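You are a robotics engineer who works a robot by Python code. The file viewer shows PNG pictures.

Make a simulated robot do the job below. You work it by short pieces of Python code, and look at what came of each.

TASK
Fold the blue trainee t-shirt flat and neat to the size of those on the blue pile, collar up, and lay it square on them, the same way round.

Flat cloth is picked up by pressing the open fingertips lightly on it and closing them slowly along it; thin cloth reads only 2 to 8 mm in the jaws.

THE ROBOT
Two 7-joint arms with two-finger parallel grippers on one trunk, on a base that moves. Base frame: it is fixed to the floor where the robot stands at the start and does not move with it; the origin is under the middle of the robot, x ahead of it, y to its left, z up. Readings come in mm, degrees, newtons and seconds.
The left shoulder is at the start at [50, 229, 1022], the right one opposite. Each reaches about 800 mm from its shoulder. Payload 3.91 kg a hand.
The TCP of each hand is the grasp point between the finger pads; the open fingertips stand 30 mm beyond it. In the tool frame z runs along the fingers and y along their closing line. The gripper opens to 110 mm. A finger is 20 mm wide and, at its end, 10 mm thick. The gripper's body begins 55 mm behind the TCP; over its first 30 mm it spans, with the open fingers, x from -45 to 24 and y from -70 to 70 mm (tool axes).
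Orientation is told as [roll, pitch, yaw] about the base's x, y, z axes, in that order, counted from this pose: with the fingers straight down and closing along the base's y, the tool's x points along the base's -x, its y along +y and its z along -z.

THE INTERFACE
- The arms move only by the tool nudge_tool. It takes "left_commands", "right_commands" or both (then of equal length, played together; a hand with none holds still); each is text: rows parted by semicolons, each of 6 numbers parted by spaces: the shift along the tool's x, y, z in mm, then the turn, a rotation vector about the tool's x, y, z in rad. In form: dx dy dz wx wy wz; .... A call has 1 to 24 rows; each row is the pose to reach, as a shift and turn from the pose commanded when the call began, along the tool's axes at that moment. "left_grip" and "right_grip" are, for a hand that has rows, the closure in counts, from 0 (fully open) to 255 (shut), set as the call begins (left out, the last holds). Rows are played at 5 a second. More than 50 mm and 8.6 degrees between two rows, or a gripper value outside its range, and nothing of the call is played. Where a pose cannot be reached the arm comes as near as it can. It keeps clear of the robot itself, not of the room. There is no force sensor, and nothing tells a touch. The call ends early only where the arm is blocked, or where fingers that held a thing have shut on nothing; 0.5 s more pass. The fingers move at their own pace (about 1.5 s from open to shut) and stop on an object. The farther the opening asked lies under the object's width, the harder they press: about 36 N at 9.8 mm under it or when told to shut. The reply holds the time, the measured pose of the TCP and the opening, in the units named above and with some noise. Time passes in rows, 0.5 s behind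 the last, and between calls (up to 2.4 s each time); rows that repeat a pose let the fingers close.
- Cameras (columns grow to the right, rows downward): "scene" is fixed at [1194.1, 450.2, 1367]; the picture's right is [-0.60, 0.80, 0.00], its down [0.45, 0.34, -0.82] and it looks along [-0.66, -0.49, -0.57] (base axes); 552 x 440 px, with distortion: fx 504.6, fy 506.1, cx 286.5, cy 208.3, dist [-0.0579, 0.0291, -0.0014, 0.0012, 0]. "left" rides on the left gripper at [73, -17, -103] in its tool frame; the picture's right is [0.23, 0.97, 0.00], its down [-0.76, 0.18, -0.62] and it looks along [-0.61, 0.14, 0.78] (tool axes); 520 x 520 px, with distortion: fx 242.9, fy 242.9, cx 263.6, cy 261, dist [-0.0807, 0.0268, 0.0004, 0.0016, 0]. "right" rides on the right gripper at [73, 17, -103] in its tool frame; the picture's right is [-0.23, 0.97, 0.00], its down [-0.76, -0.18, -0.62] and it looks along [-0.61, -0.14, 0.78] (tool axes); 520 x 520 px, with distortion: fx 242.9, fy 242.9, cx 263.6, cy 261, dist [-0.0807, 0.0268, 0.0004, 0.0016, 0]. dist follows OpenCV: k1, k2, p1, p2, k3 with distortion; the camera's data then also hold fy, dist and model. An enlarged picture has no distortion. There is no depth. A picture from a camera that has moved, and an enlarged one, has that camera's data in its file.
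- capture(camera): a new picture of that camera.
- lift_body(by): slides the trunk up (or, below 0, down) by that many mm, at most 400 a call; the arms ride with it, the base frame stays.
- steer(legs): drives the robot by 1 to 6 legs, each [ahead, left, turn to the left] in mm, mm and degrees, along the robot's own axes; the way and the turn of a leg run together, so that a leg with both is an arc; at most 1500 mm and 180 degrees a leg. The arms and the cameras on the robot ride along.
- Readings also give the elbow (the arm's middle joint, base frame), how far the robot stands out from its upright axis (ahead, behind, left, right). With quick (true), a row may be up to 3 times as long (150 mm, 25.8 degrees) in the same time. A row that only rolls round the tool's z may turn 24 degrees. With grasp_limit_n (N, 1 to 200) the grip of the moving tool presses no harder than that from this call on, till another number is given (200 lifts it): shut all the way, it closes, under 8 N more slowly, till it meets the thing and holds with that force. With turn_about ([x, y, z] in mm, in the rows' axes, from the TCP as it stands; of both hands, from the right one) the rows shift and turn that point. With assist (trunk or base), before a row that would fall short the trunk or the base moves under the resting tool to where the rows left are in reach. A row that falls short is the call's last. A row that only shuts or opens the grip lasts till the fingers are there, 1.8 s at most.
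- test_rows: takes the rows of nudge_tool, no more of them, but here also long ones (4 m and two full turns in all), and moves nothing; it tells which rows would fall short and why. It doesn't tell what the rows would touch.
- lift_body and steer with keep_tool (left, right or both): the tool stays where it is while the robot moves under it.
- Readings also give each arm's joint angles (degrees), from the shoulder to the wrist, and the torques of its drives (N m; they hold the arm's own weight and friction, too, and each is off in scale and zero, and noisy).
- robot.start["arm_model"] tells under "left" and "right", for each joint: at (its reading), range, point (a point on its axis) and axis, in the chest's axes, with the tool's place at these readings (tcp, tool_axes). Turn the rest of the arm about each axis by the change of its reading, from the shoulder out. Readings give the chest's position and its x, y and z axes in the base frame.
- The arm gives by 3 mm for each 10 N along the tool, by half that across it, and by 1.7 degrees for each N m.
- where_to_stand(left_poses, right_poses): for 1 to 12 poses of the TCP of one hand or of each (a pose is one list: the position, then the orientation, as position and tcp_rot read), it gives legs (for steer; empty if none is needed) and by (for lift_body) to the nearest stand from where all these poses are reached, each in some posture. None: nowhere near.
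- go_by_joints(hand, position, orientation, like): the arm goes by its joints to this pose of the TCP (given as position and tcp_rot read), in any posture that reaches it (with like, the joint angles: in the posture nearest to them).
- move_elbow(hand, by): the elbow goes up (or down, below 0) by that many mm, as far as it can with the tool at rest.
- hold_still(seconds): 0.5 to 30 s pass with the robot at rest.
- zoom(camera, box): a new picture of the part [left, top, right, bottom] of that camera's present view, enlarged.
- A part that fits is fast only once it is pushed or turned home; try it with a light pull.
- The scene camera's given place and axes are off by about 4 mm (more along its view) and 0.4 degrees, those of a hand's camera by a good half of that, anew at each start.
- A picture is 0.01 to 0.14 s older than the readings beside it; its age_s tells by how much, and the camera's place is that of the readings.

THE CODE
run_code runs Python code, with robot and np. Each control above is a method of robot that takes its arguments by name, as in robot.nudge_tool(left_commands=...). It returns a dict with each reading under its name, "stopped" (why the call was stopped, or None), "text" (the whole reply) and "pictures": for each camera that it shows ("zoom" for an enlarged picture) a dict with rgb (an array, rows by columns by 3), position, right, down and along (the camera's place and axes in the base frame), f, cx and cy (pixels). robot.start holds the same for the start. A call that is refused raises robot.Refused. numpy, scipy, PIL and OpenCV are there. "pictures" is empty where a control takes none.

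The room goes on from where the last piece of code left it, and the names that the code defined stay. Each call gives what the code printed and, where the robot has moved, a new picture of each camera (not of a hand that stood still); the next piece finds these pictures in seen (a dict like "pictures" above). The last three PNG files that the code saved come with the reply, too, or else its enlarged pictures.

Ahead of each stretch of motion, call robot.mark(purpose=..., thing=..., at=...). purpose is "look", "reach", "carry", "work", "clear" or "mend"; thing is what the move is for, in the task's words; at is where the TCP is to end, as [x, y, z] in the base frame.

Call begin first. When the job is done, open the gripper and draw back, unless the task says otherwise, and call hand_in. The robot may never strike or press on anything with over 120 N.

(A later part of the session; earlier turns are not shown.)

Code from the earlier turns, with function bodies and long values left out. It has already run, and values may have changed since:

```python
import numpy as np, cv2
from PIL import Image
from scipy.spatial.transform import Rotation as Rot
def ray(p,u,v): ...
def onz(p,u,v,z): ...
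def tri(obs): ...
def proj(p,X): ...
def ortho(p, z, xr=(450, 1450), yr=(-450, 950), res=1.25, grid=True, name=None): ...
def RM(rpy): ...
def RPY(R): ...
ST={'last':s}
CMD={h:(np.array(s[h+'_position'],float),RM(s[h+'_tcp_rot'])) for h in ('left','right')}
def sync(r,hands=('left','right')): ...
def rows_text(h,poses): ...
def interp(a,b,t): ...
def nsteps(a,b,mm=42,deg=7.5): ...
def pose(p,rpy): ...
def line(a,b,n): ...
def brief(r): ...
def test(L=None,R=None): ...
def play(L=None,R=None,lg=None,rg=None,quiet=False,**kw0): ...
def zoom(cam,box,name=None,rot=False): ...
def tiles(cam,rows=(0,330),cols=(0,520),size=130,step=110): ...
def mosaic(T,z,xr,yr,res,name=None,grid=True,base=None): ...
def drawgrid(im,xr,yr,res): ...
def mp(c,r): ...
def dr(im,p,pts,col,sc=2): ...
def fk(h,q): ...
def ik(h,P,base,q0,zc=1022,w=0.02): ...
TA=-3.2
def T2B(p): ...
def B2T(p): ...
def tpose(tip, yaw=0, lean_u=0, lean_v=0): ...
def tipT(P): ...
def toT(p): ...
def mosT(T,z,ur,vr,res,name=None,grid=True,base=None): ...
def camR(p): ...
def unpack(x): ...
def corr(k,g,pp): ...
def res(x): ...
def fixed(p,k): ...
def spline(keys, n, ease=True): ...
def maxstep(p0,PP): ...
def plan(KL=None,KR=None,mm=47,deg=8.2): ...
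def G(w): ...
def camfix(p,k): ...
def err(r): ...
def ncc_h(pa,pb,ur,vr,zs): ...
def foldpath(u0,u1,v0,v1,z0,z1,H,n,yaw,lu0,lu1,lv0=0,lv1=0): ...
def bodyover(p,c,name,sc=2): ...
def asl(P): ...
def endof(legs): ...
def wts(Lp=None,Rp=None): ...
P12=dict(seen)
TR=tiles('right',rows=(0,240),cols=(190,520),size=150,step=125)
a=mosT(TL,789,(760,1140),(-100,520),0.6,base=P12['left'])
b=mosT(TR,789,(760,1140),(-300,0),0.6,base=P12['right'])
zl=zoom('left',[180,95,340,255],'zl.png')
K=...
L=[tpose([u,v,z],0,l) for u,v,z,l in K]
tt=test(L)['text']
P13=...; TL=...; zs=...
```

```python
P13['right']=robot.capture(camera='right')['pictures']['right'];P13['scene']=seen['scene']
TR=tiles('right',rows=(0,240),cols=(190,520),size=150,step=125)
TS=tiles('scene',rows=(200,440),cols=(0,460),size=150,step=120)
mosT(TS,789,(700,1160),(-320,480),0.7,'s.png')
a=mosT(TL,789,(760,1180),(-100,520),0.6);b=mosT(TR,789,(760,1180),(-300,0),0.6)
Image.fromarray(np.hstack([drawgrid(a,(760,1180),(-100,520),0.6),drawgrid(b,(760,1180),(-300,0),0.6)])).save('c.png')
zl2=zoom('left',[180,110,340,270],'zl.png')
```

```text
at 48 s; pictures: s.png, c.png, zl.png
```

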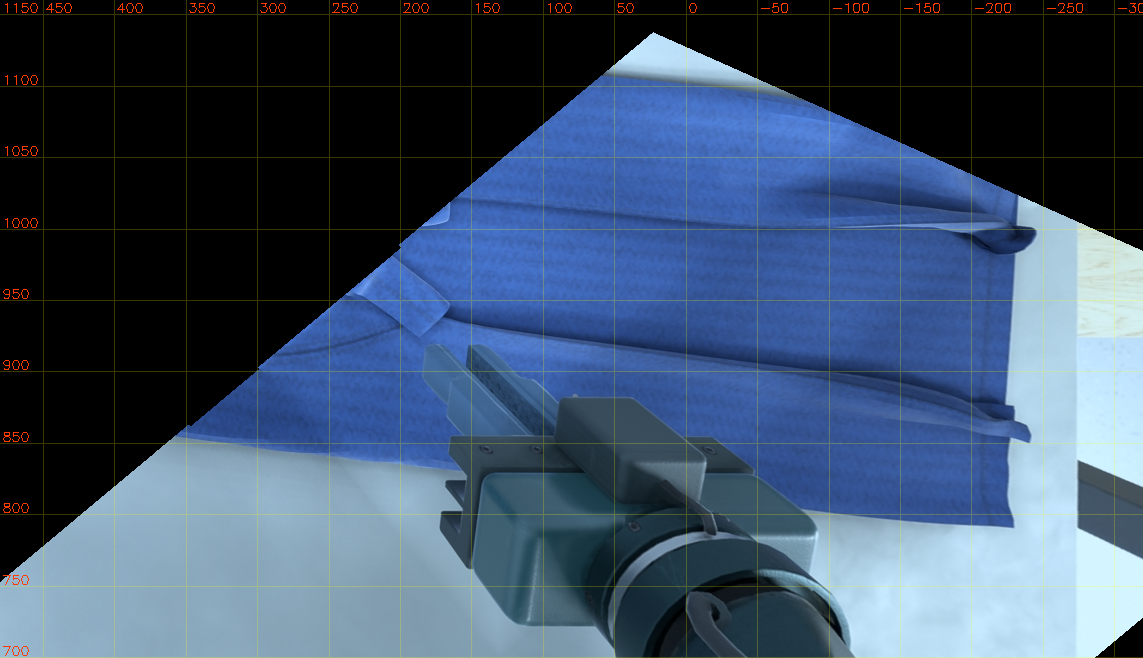

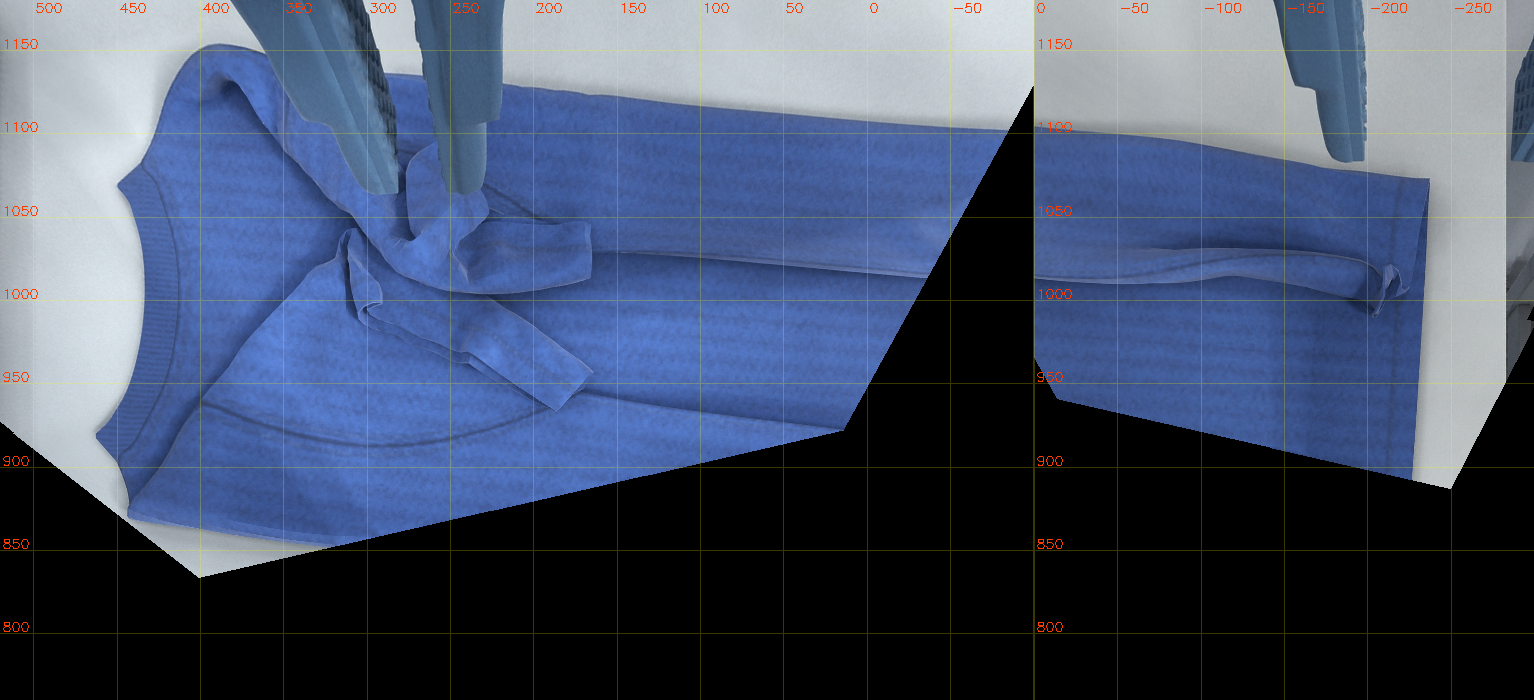

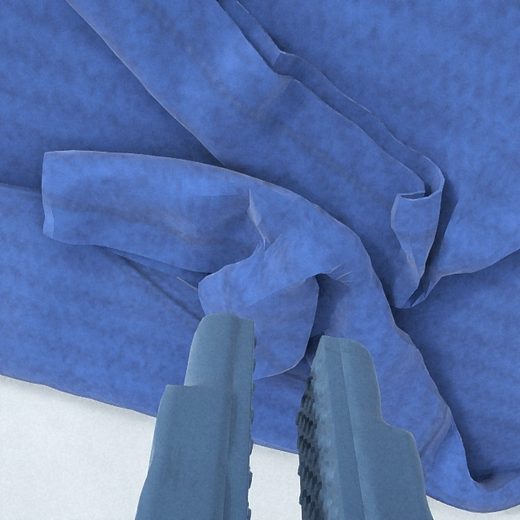

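```python
KL=[tpose([925,310,860],-4,5),tpose([905,335,800],-6,0),tpose([905,335,785.5],-6,0)]
KR=[tpose([880,-135,855],-4,5),tpose([845,-110,800],-6,0),tpose([845,-110,785],-6,0)]
L,R=plan(KL,KR,mm=42)
L2=spline([L[-1],tpose([787.3,362.1,785.5],0.2)],8);R2=spline([R[-1],tpose([775.7,-86.8,785],0.2)],8)
tt=test(L+L2,R+R2)['text'];print(len(L),tt)
if 'every row' in tt:
    robot.mark(purpose='mend',thing='blue t-shirt, slid askew: fingertips on its near edge',at=list(L[-1][0].round()))
    r=play(L,R,G(44),G(44),quiet=True);err(r)
```

```text
8 every row is in reach
left tip [905.2 335.3 789.3] cmd [905.  335.  785.5] w 43.5 tq [8.06, -2.51, 3.54, -0.68, -0.13, 0.34, 0.04]
right tip [ 844.5 -109.8  786.1] cmd [ 845. -110.  785.] w 43.9 tq [8.51, -2.3, 4.82, -0.17, -0.01, -0.23, 0.01]
at 50 s; pictures: scene, right, left
```

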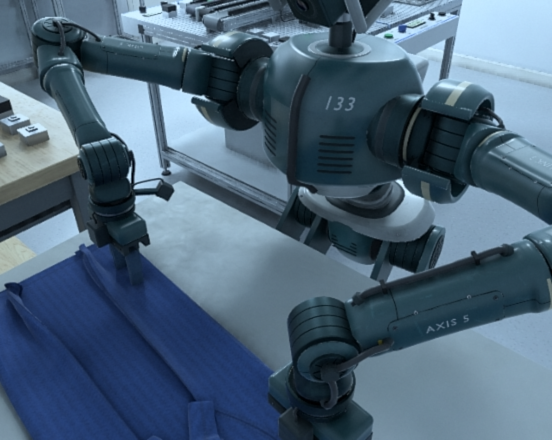

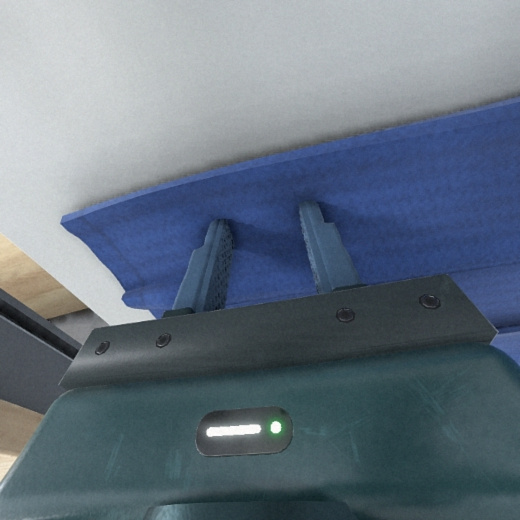

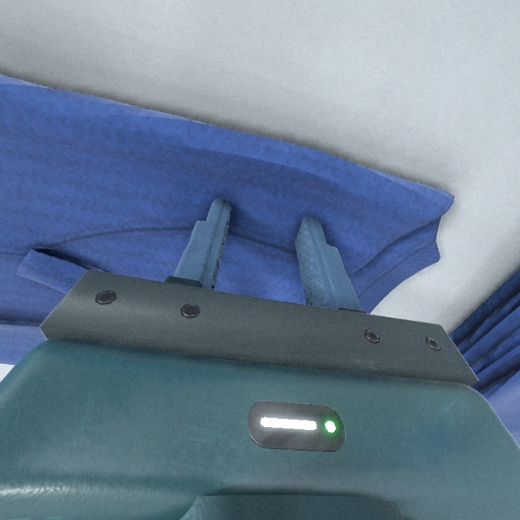

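```python
L2=spline([tpose([905,335,787],-6),tpose([787.3,362.1,787],0.2)],8);R2=spline([tpose([845,-110,783.8],-6),tpose([775.7,-86.8,783.8],0.2)],8)
robot.mark(purpose='mend',thing='blue t-shirt, slide it straight and within reach',at=list(L2[-1][0].round()))
r=play(L2,R2,quiet=True);err(r)
KL=[tpose([787,355,830],0),tpose([790,250,880],0),tpose([785,0,880],0),tpose([765,-160,850],0)]
KR=[tpose([776,-88,815],0),tpose([830,-130,870],0,3),tpose([940,-170,875],0,8),tpose([985,-170,850],0,10)]
L,R=plan(KL,KR)
print(len(L),test(L+[tpose([760,-170,785],0)],R+[tpose([985,-170,785],0,10)])['text'])
```

```text
left tip [787.9 361.7 788.4] cmd [787.3 362.1 787. ] w 43.5 tq [6.51, -3.04, 3.79, 0.29, 0.35, -0.29, -0.01]
right tip [775.9 -86.5 785.5] cmd [775.7 -86.8 783.8] w 43.9 tq [7.19, -2.55, 3.75, 0.6, 0.27, -0.23, 0.0]
16 left hand would fall short: row 16, 17 (row 16: joint 2 at its end (1 is at the shoulder); short by 17.0 mm and 0.0 degrees; no clear posture reaches the last pose from here; it does with the base 71.0 mm ahead and -71.0 to the left and the trunk moved by 150.0; with assist the robot looks for a place from which the rows are in reach)
at 52 s; pictures: scene, right, left
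```

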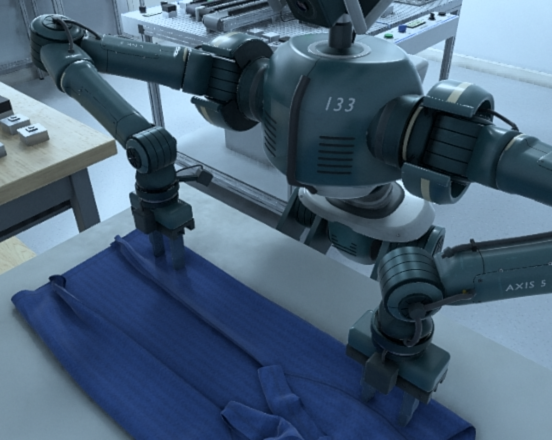

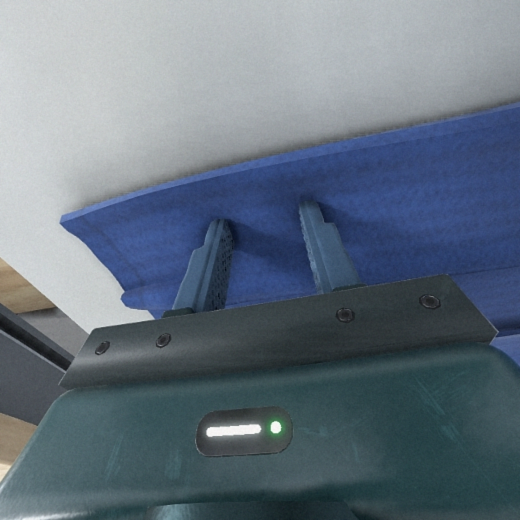

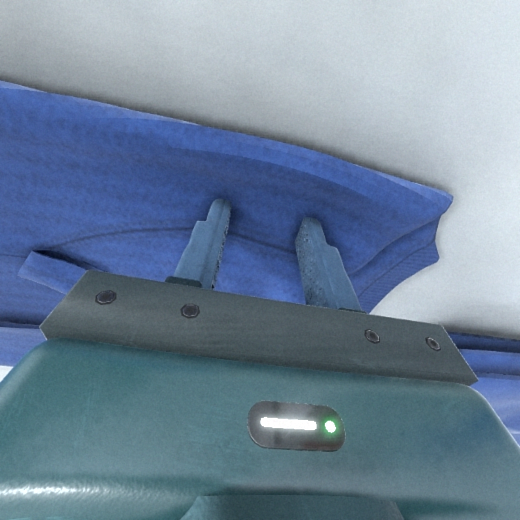

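```python
P14=dict(seen)
TS=tiles('scene',rows=(200,440),cols=(0,520),size=150,step=120)
mosT(TS,787,(660,1100),(-260,540),0.7,'s.png')
# which stands does the robot allow?  (grid of 75 mm / 15 deg around the present one)
def stand_ok(uc,vc,hd):
    Rz=Rot.from_euler('z',hd,degrees=True).as_matrix()
    def P(x,y): return tpose(np.array([uc,vc,0])+Rz@np.array([x,y,802.]),hd)
    return wts([P(50+545,229),P(150,229+535)],[P(50+545,-229),P(150,-229-535)])[0]
b=ST['last']['robot x, y, heading'];c0=B2T([b[0],b[1],0]);h0=b[2]-TA;print(c0,h0)
Rh=Rot.from_euler('z',h0,degrees=True).as_matrix()
for dh in (-30,-15,0,15,30):
    for da in (0,-75,-150):
        row=[]
        for dl in (-150,-75,0,75,150,225,300,375):
            c=c0+Rh@np.array([da,dl,0]);a=stand_ok(c[0],c[1],h0+dh)
            row.append('(%d,%d)'%(c[0],c[1])+('ok' if a and abs(a[0]-c[0])<10 and abs(a[1]-c[1])<10 and abs(a[2]-h0-dh)<2 else ('--' if a is None else '~~')))
        print(dh,' '.join(row))
```

```text
[460.2  52.1   0. ] 3.3000000000000003
-30 (468,-97)-- (464,-22)-- (460,52)-- (455,126)-- (451,201)-- (447,276)-- (442,351)-- (438,426)--
-30 (393,-101)-- (389,-27)-- (385,47)ok (381,122)ok (376,197)ok (372,272)ok (368,347)-- (363,422)--
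-30 (319,-106)ok (314,-31)ok (310,43)~~ (306,118)~~ (301,193)~~ (297,268)~~ (293,342)~~ (288,417)--
-15 (468,-97)-- (464,-22)-- (460,52)-- (455,126)-- (451,201)-- (447,276)-- (442,351)-- (438,426)--
-15 (393,-101)-- (389,-27)-- (385,47)~~ (381,122)ok (376,197)ok (372,272)~~ (368,347)-- (363,422)--
-15 (319,-106)ok (314,-31)ok (310,43)~~ (306,118)~~ (301,193)~~ (297,268)~~ (293,342)~~ (288,417)--
0 (468,-97)-- (464,-22)-- (460,52)ok (455,126)-- (451,201)-- (447,276)ok (442,351)-- (438,426)--
0 (393,-101)-- (389,-27)-- (385,47)~~ (381,122)ok (376,197)ok (372,272)~~ (368,347)-- (363,422)--
0 (319,-106)ok (314,-31)ok (310,43)~~ (306,118)~~ (301,193)~~ (297,268)~~ (293,342)ok (288,417)--
15 (468,-97)-- (464,-22)-- (460,52)-- (455,126)-- (451,201)-- (447,276)-- (442,351)-- (438,426)--
15 (393,-101)-- (389,-27)-- (385,47)~~ (381,122)ok (376,197)ok (372,272)~~ (368,347)-- (363,422)--
15 (319,-106)ok (314,-31)~~ (310,43)~~ (306,118)~~ (301,193)~~ (297,268)~~ (293,342)ok (288,417)--
30 (468,-97)-- (464,-22)-- (460,52)-- (455,126)-- (451,201)-- (447,276)-- (442,351)-- (438,426)--
30 (393,-101)-- (389,-27)~~ (385,47)ok (381,122)ok (376,197)ok (372,272)ok (368,347)-- (363,422)--
30 (319,-106)ok (314,-31)~~ (310,43)~~ (306,118)~~ (301,193)~~ (297,268)~~ (293,342)ok (288,417)--
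at 52 s; pictures: scene, s.png
```

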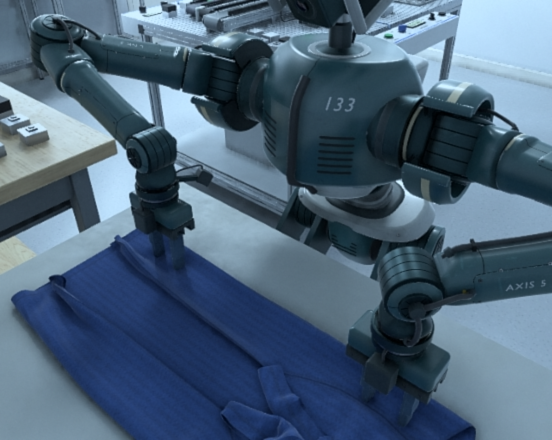

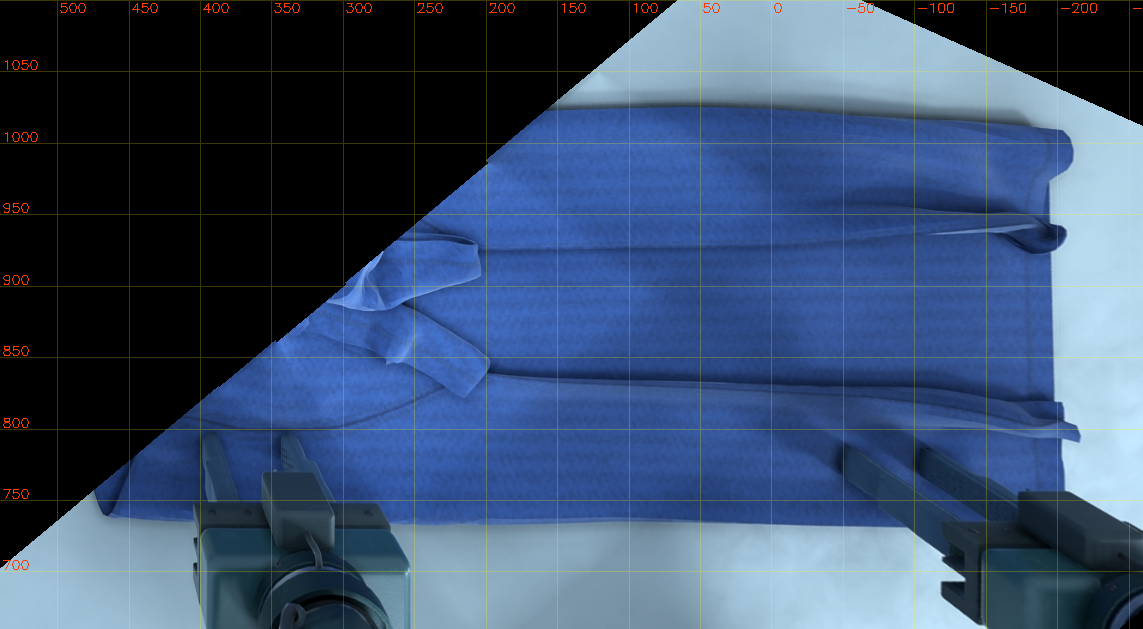

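```python
def Bs(uc,vc,hd):
    p=T2B([uc,vc,0]);return (p[0],p[1],hd+TA)
def chain(h,seq,q=None,zc=1025,show=True):
    q=np.array(ST['last'][h+'_joint angles']) if q is None else q
    for nm,P,b in seq:
        q,e,el=ik(h,P,Bs(*b),q,zc)
        if show: print(h,nm,q.round(0),round(e,1),B2T(el).round(0))
    return q
b1=(435,8,0);b2=(435,305,0)
qL=chain('left',[('pre',tpose([770,100,880],0),b1),('pinch',tpose([757,-172,786],0),b1),('up',tpose([757,-20,986],0,0,-8),b1),('end',tpose([757,418,800],0,0,-20),b2),('sweep',tpose([757,480,800],0,0,0),b2)])
qR=chain('right',[('pinch',tpose([992,-172,788],0,17),b1),('up',tpose([992,-20,986],0,17,-5),b1),('end',tpose([992,418,800],0,17,-8),b2),('sweep',tpose([992,480,800],0,17,10),b2)])
```

```text
left pre [ 121.   33. -107.  123.  112.  -77.   84.] 0.0 [ 720.  390. 1159.]
left pinch [ 106.  -20. -107.   80.  110.  -71.   95.] 0.0 [ 761.  114. 1098.]
left up [122.  17. -89. 107. 123. -83.  90.] 0.0 [ 740.  310. 1187.]
left end [ 102.   55. -107.  134.   95.  -60.   76.] 0.0 [ 675.  778. 1059.]
left sweep [ 109.   51. -111.  134.   94.  -77.   80.] 0.0 [ 685.  765. 1084.]
right pinch [ 107.   35. -120.   94.  -92.   61. -121.] 0.0 [ 739. -386. 1094.]
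right up [ 121.    8. -106.   70.  -74.   86. -122.] 0.0 [ 753. -245. 1180.]
right end [ 100.  -20. -115.   45.  -82.   77. -115.] 0.0 [ 766.  201. 1065.]
right sweep [  97.  -18. -109.   47.  -81.   63. -114.] 0.0 [ 772.  190. 1055.]
at 52 s; pictures: none, as the robot has not moved
```

```python
def rot_about(P,c_from,c_to):
    # carry a pose rigidly from stand c_from to stand c_to (table frame u,v,heading)
    Rz=Rot.from_euler('z',c_to[2]-c_from[2],degrees=True).as_matrix()
    return (T2B([c_to[0],c_to[1],0])+Rz@(P[0]-T2B([c_from[0],c_from[1],0])),Rz@P[1])
def stand():
    b=ST['last']['robot x, y, heading'];c=B2T([b[0],b[1],0]);return (c[0],c[1],b[2]-TA)
def legto(c):
    c0=stand();t=np.radians(c[2]-c0[2]);h=np.radians(c0[2])+t/2
    d=np.array([c[0]-c0[0],c[1]-c0[1]]);k=1 if abs(t)<1e-6 else (t/2)/np.sin(t/2)
    return [round(float(k*(d[0]*np.cos(h)+d[1]*np.sin(h))),1),round(float(k*(-d[0]*np.sin(h)+d[1]*np.cos(h))),1),round(float(np.degrees(t)),2)]
c1=(436,2,0);c0=stand()
Lp=rot_about(tpose([757,-168,845],0),c1,c0);Rp=rot_about(tpose([992,-170,850],0,17),c1,c0)
KL=[tpose([787,356,825],0),tpose([790,270,865],1),tpose([792,30,865],2),Lp]
KR=[tpose([777,-87,812],0),tpose([830,-90,858],1,4),tpose([950,-92,868],2,12),Rp]
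L,R=plan(KL,KR)
tt=test(L,R)['text'];print(len(L),tt,legto(c1))
if 'every row' in tt:
    robot.mark(purpose='reach',thing='blue t-shirt, hem corners',at=list(tpose([992,-172,788],0,17)[0].round()))
    r=play(L,R,G(38),G(38),quiet=True)
    if not ST['bad']:
        r=robot.steer(legs=[legto(c1)]);sync(r);brief(r);err(r);print(stand())
```

```text
14 every row is in reach [-25.6, -49.4, -3.3]
left [746.6, -209.4, 875.1] [0.0, 0.0, -3.3] w 38.8 q [112.6, -16.3, -102.3, 83.0, 114.7, -75.1, 93.5] elb [762.9, 83.0, 1133.9]
right [973.0, -224.4, 878.7] [0.2, -17.0, -3.1] w 37.7 q [112.4, 35.6, -115.1, 93.7, -86.6, 67.7, -123.5] elb [710.0, -432.0, 1117.9]
t 56.9 base [434.7, -24.9, -3.0] chest [436.0, -22.7, 1025.3] out [570.0, 300.0, 300.0, 470.0] stopped None
left tip [ 757.1 -167.4  845.1] cmd [ 757.1 -167.4  845.1] w 38.8 tq [11.26, 3.49, 5.47, -2.06, -0.01, 0.05, -0.03]
right tip [ 992.8 -169.6  850. ] cmd [ 992.8 -169.6  850. ] w 37.7 tq [13.25, -2.37, 6.53, -1.67, -0.2, -0.2, 0.09]
(np.float64(435.41215566423693), np.float64(-0.5955668076030226), 0.20000000000000018)
at 57 s; pictures: scene, right, left
```

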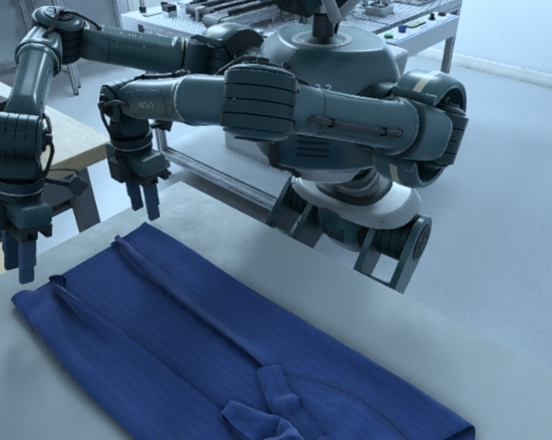

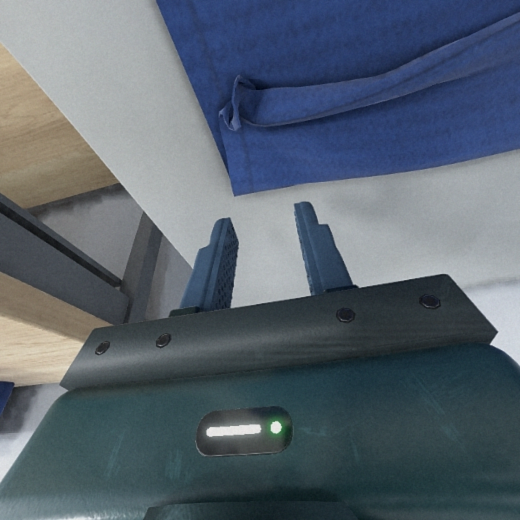

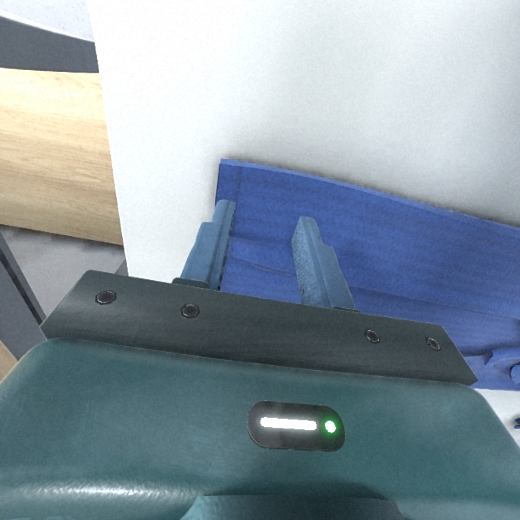

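```python
P15=dict(seen)
TL=tiles('left',rows=(130,300),cols=(180,400),size=120,step=100);TR=tiles('right',rows=(60,220),cols=(180,400),size=120,step=100)
a=mosT(TL,788,(690,890),(-250,-50),0.35);b=mosT(TR,786,(880,1080),(-250,-50),0.35)
Image.fromarray(np.hstack([drawgrid(a,(690,890),(-250,-50),0.35),drawgrid(b,(880,1080),(-250,-50),0.35)])).save('c.png')
TS=tiles('scene',rows=(200,440),cols=(0,520),size=150,step=120)
mosT(TS,787,(660,1100),(-260,540),0.7,'s.png')
zs=zoom('scene',[0,260,100,340],'zs.png')
```

```text
at 57 s; pictures: c.png, s.png, zs.png
```

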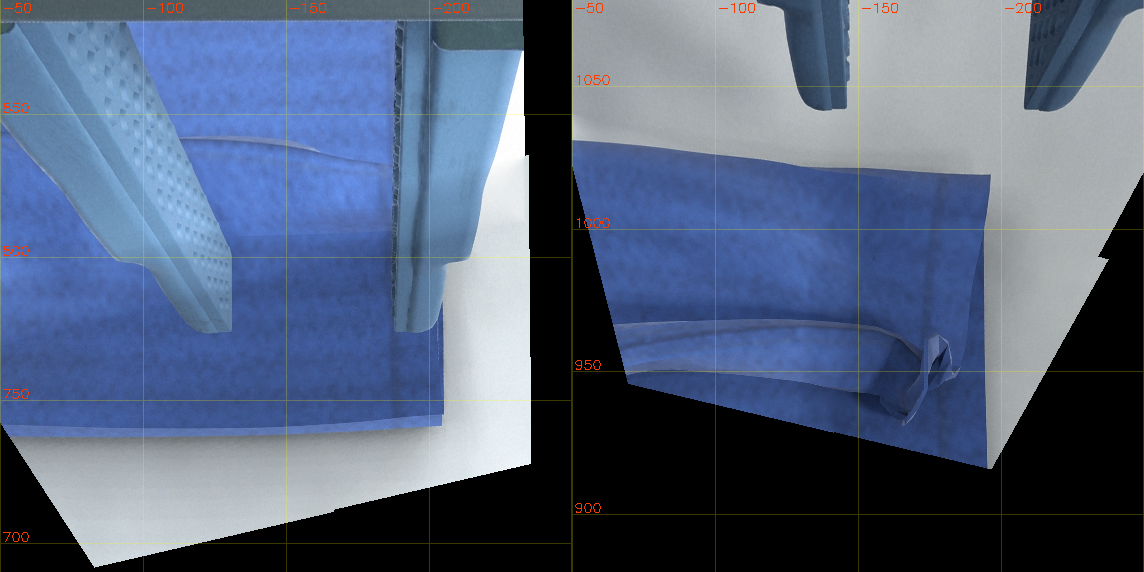

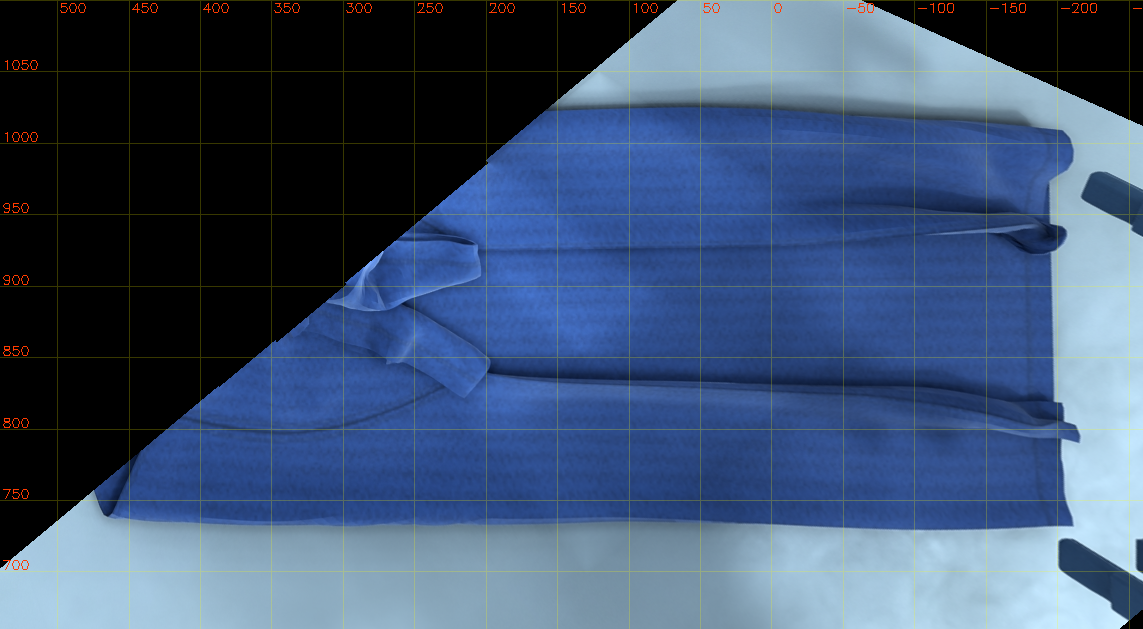

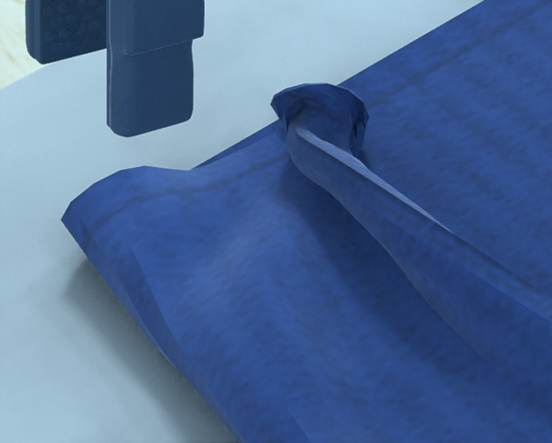

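```python
L=[tpose([760,v,z],0) for v,z in ((-173,818),(-176,796),(-176.5,784))]
R=[tpose([991,v,z],0,17) for v,z in ((-167,822),(-166,798),(-166,784.5))]
tt=test(L,R)['text'];print(tt)
if 'every row' in tt:
    r=play(L,R,quiet=True);err(r)
    z3=zoom('left',[180,140,340,300],'zl.png');z4=zoom('right',[180,130,340,290],'zr.png')
```

```text
every row is in reach
left tip [ 760.2 -177.5  788.6] cmd [ 760.  -176.5  784. ] w 37.4 tq [8.8, 1.48, 3.0, -1.11, -0.08, 0.18, 0.02]
right tip [ 990.9 -165.7  788.6] cmd [ 991.  -166.   784.5] w 37.7 tq [10.07, -1.78, 4.25, 0.03, 0.3, 0.11, 0.05]
at 58 s; pictures: scene, right, left, zl.png, zr.png
```

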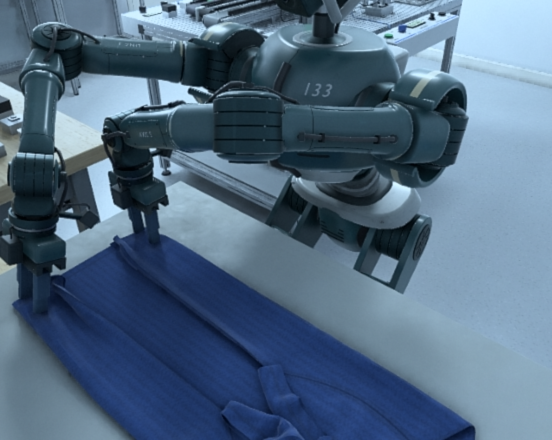

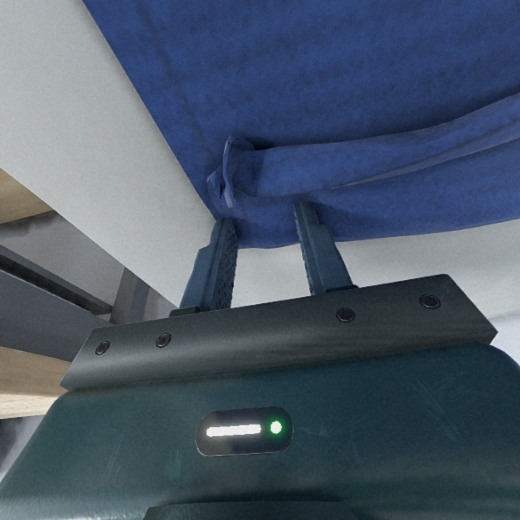

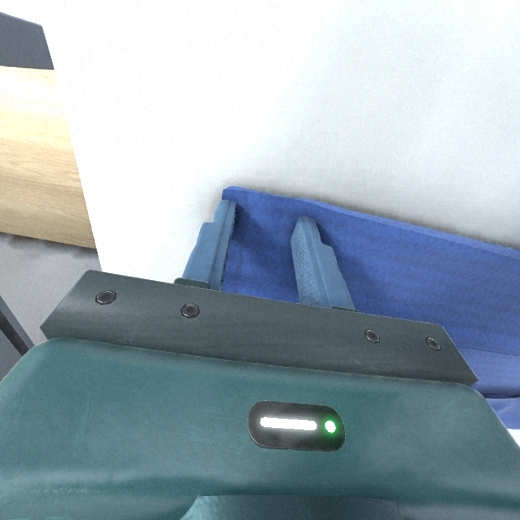

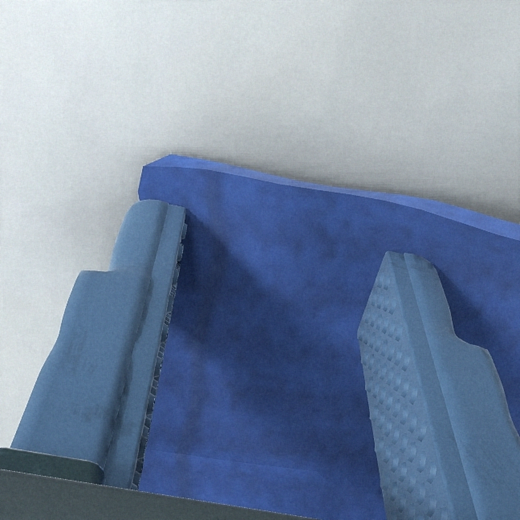

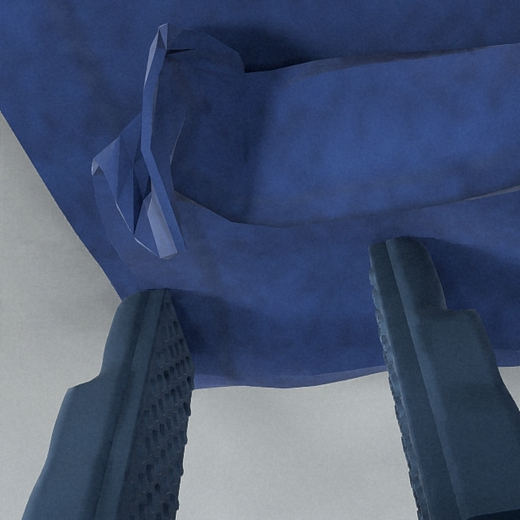

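```python
robot.mark(purpose='work',thing='blue t-shirt, pinch the hem corners',at=list(tpose([991,-151,785],0,17)[0].round()))
sh=(9,14,15,15)
L=[tpose([760,-176.5+d,784.5],0) for d in sh]
R=[tpose([991,-166+d,784.5],0,17) for d in sh]
r=play(L,R,255,255,quiet=True);err(r)
z3=zoom('left',[180,140,340,300],'zl.png');z4=zoom('right',[180,130,340,290],'zr.png')
```

```text
left tip [ 760.2 -163.   788.8] cmd [ 760.  -161.5  784.5] w 3.1 tq [8.45, 1.36, 2.75, -0.81, -0.01, -0.26, -0.05]
right tip [ 991.1 -151.   788.6] cmd [ 991.  -151.   784.5] w 4.1 tq [9.62, -1.9, 4.71, -0.16, 0.28, -0.23, 0.06]
at 59 s; pictures: scene, right, left, zl.png, zr.png
```

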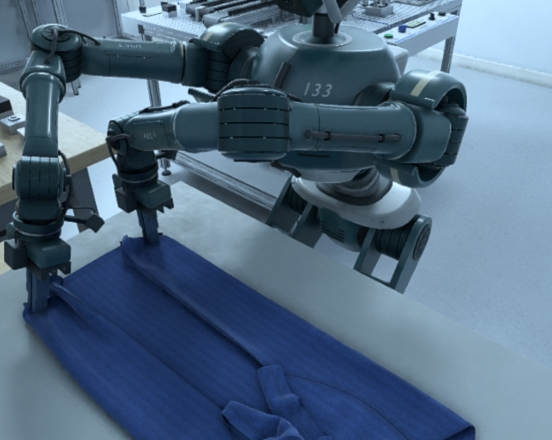

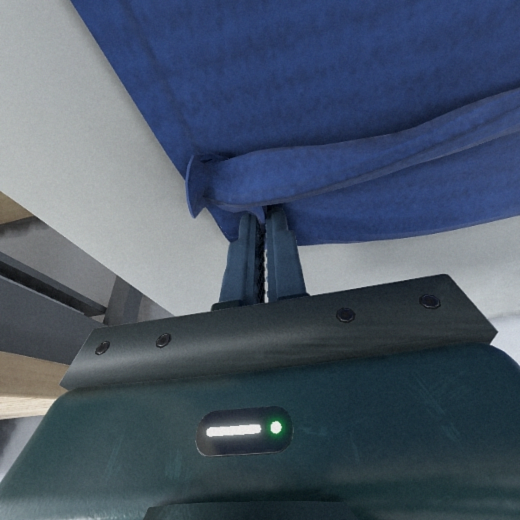

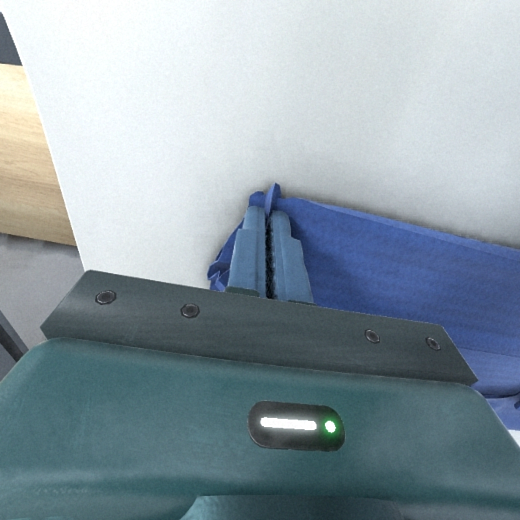

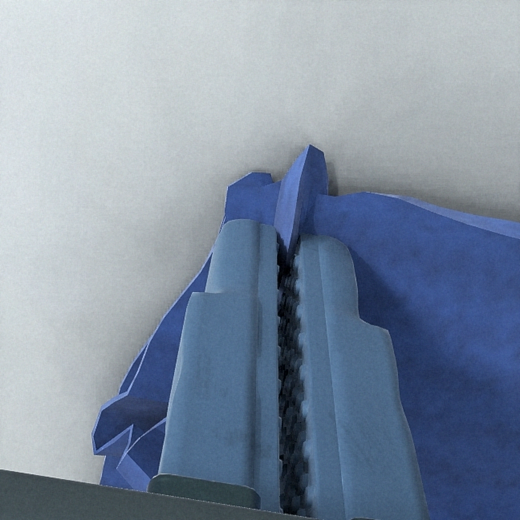

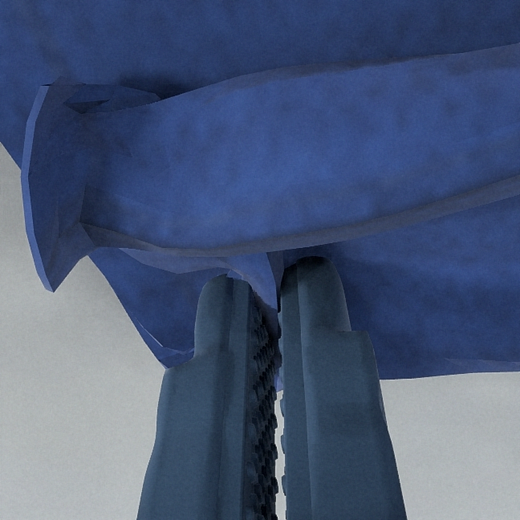

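```python
path=[(6,14),(20,38),(40,68),(62,100),(85,132),(106,162),(124,186),(136,200)]
L=[tpose([760,-162+s_,788+h],0,0,-8*h/200) for s_,h in path]
R=[tpose([991,-151+s_,788+h],0,17,-5*h/200) for s_,h in path]
tt=test(L,R)['text'];print(tt)
if 'every row' in tt:
    robot.mark(purpose='work',thing='blue t-shirt, fold the hem up to the collar',at=list(tpose([991,420,805],0,17)[0].round()))
    r=play(L,R,quiet=True);err(r)
    zs=zoom('scene',[0,120,300,360],'zs.png')
```

```text
every row is in reach
left tip [759.7 -26.4 988.4] cmd [760. -26. 988.] w 3.1 tq [11.22, 1.31, 5.17, -3.21, 0.02, 0.11, 0.05]
right tip [990.1 -15.1 988.3] cmd [991. -15. 988.] w 3.4 tq [13.99, 0.91, 5.4, -2.62, -0.43, -0.16, 0.13]
at 61 s; pictures: scene, right, left, zs.png
```

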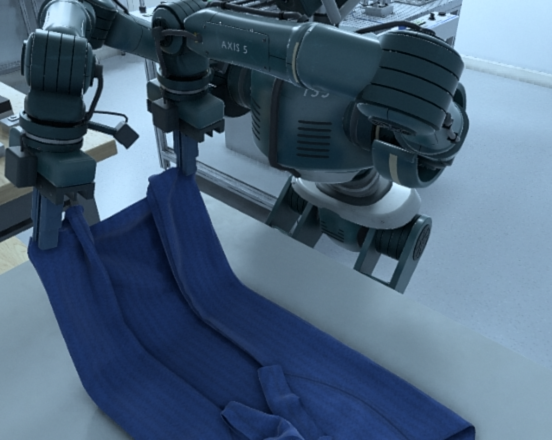

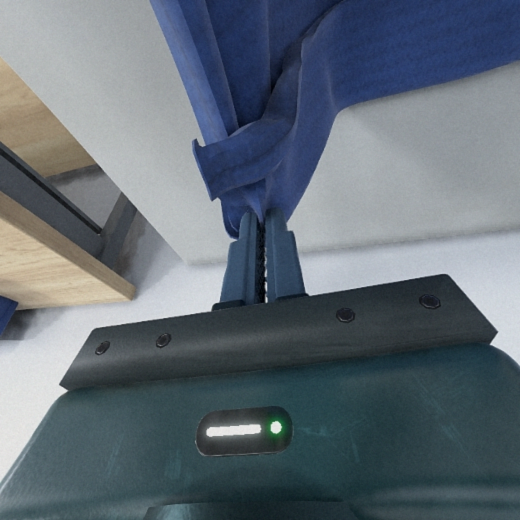

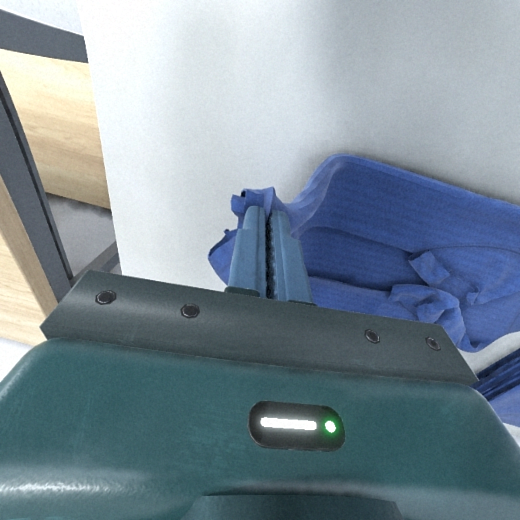

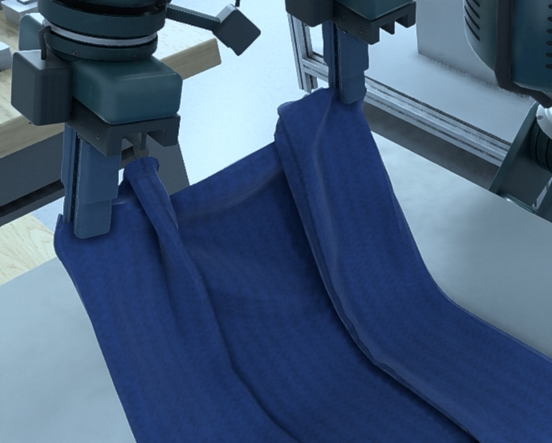

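```python
c0=stand();leg=legto((436,c0[1]+286,c0[2]));print(leg)
r=robot.steer(legs=[leg]);sync(r);brief(r);err(r);print(stand())
```

```text
[1.7, 286.0, 0.0]
left [774.7, 218.3, 1017.4] [-8.0, 0.0, -3.2] w 3.1 q [124.2, 17.3, -90.8, 106.1, 124.2, -82.0, 88.6] elb [769.0, 544.1, 1194.0]
right [996.5, 214.8, 1016.5] [-5.1, -17.0, -2.2] w 3.4 q [120.4, 6.9, -104.5, 69.2, -75.4, 87.2, -121.1] elb [759.1, -5.1, 1177.1]
t 64.7 base [453.5, 259.6, -3.0] chest [453.0, 259.6, 1024.6] out [570.0, 300.0, 350.0, 320.0] stopped None
left tip [761.3 257.  987.7] cmd [761.3 257.  987.7] w 3.1 tq [11.07, 1.42, 5.3, -2.98, 0.02, 0.17, -0.03]
right tip [991.7 267.6 987.9] cmd [991.7 267.6 987.9] w 3.4 tq [14.12, 1.19, 5.49, -2.65, -0.32, -0.06, 0.07]
(np.float64(438.3016238603031), np.float64(284.51027489604206), 0.20000000000000018)
at 65 s; pictures: scene, right, left
```

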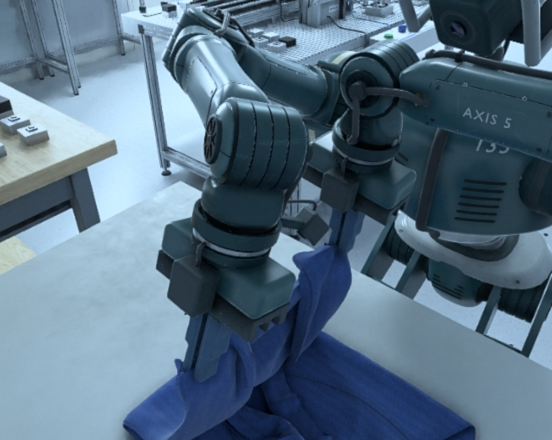

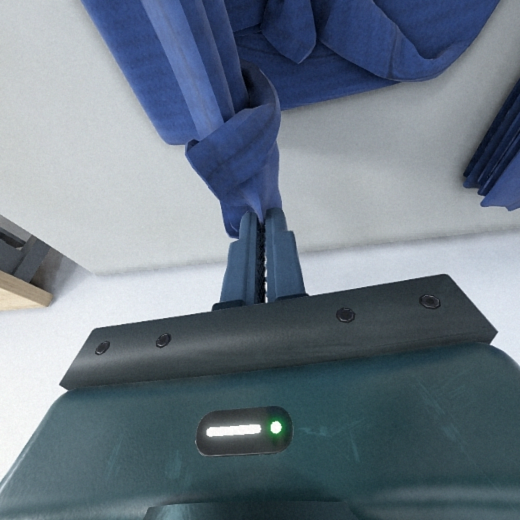

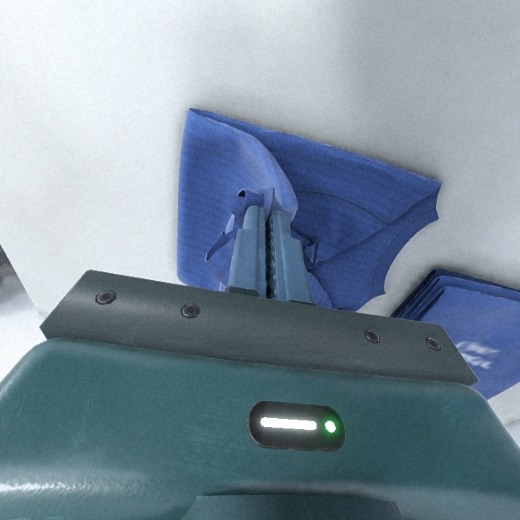

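```python
P16=dict(seen)
TL=tiles('left',rows=(90,330),cols=(150,520),size=130,step=110);TR=tiles('right',rows=(0,240),cols=(60,520),size=150,step=125)
a=mosT(TL,790,(690,1090),(50,600),0.8);b=mosT(TR,790,(690,1090),(50,600),0.8)
Image.fromarray(np.hstack([drawgrid(a,(690,1090),(50,600),0.8),drawgrid(b,(690,1090),(50,600),0.8)])).save('c.png')
zs=zoom('scene',[100,220,480,440],'zs.png')
```

```text
at 65 s; pictures: c.png, zs.png
```

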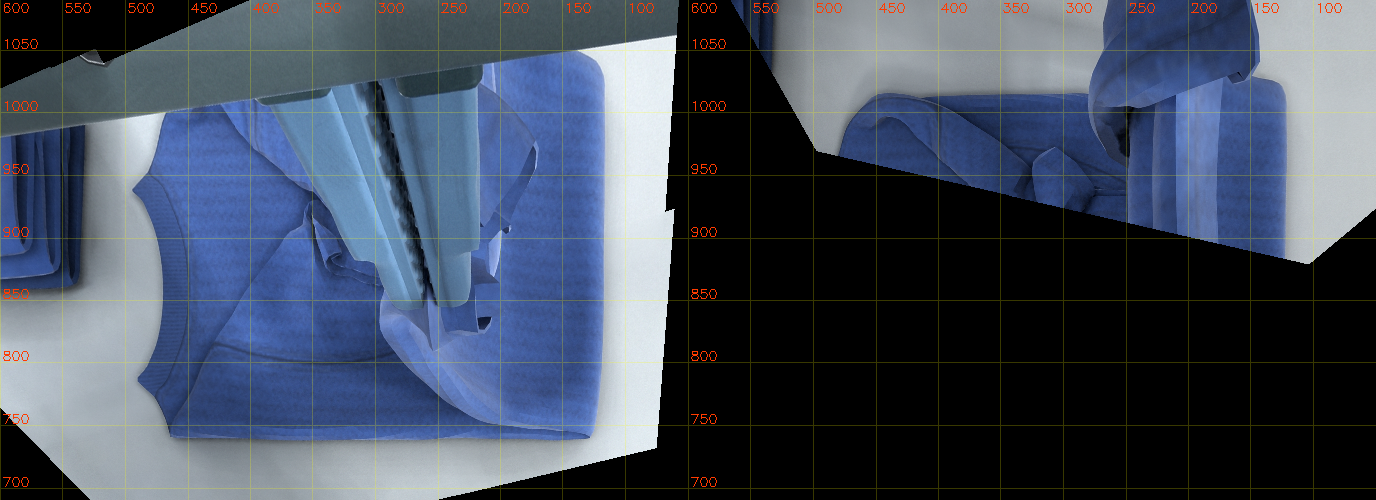

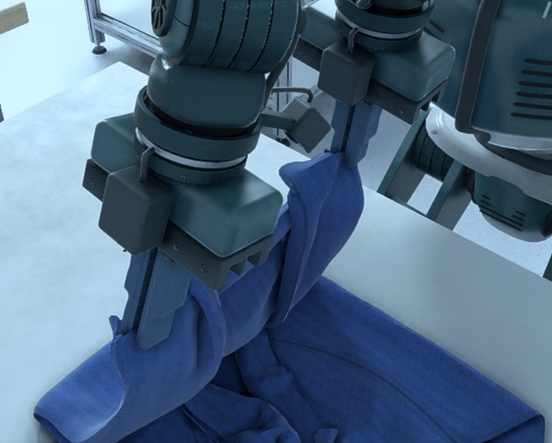

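```python
z3=zoom('left',[185,140,335,290],'zl.png');z4=zoom('right',[110,20,350,260],'zr.png');zs=zoom('scene',[240,200,390,380],'zs.png')
```

```text
at 65 s; pictures: zl.png, zr.png, zs.png
```

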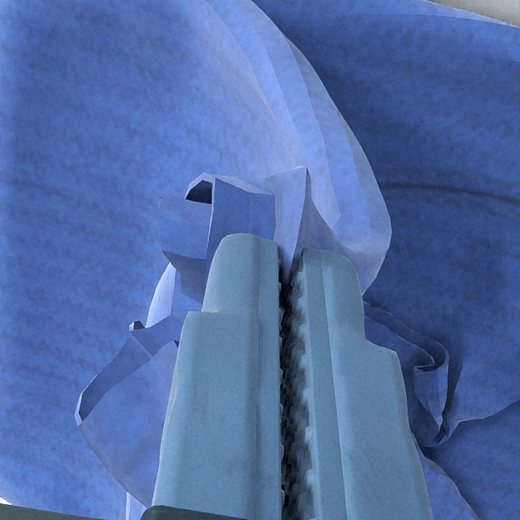

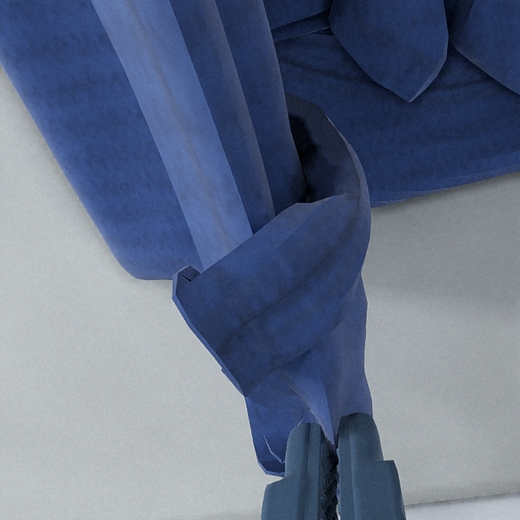

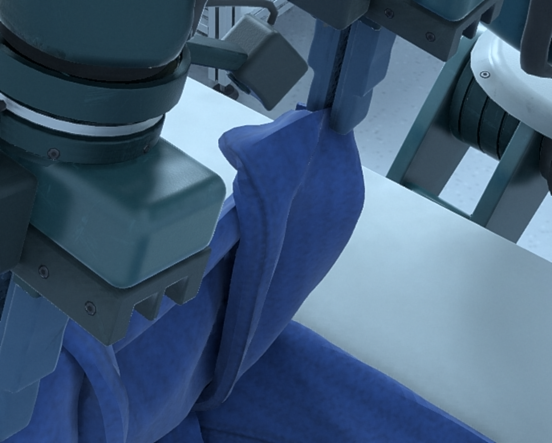

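```python
path=[(270,192),(290,172),(312,146),(334,118),(355,90),(374,63),(389,40),(398,26),(401,22)]
L=[tpose([761-3*t,v,788+h],0,0,-8-12*t) for t,(v,h) in zip(np.linspace(.1,1,9),path)]
R=[tpose([992+3*t,v+10,788+h],0,17+3*t,-5) for t,(v,h) in zip(np.linspace(.1,1,9),path)]
tt=test(L+[tpose([758,470,805],0,0,0)],R+[tpose([995,480,805],0,22,14)])['text'];print(tt)
if 'every row' in tt:
    r=play(L,R,quiet=True);err(r)
    P17={k:robot.capture(camera=k)['pictures'][k] for k in('left','right','scene')}
    TS=tiles('scene',rows=(200,440),cols=(100,520),size=150,step=120)
    mosT(TS,798,(660,1100),(50,560),0.6,'s.png')
```

```text
every row is in reach
left tip [758.  400.  809.8] cmd [758. 401. 810.] w 3.1 tq [8.94, -0.67, 4.68, -0.05, 0.12, 0.28, -0.05]
right tip [994.8 409.6 810. ] cmd [995. 411. 810.] w 3.4 tq [14.41, 0.81, 4.89, -2.38, -0.29, -0.15, 0.05]
at 68 s; pictures: scene, right, left, s.png
```

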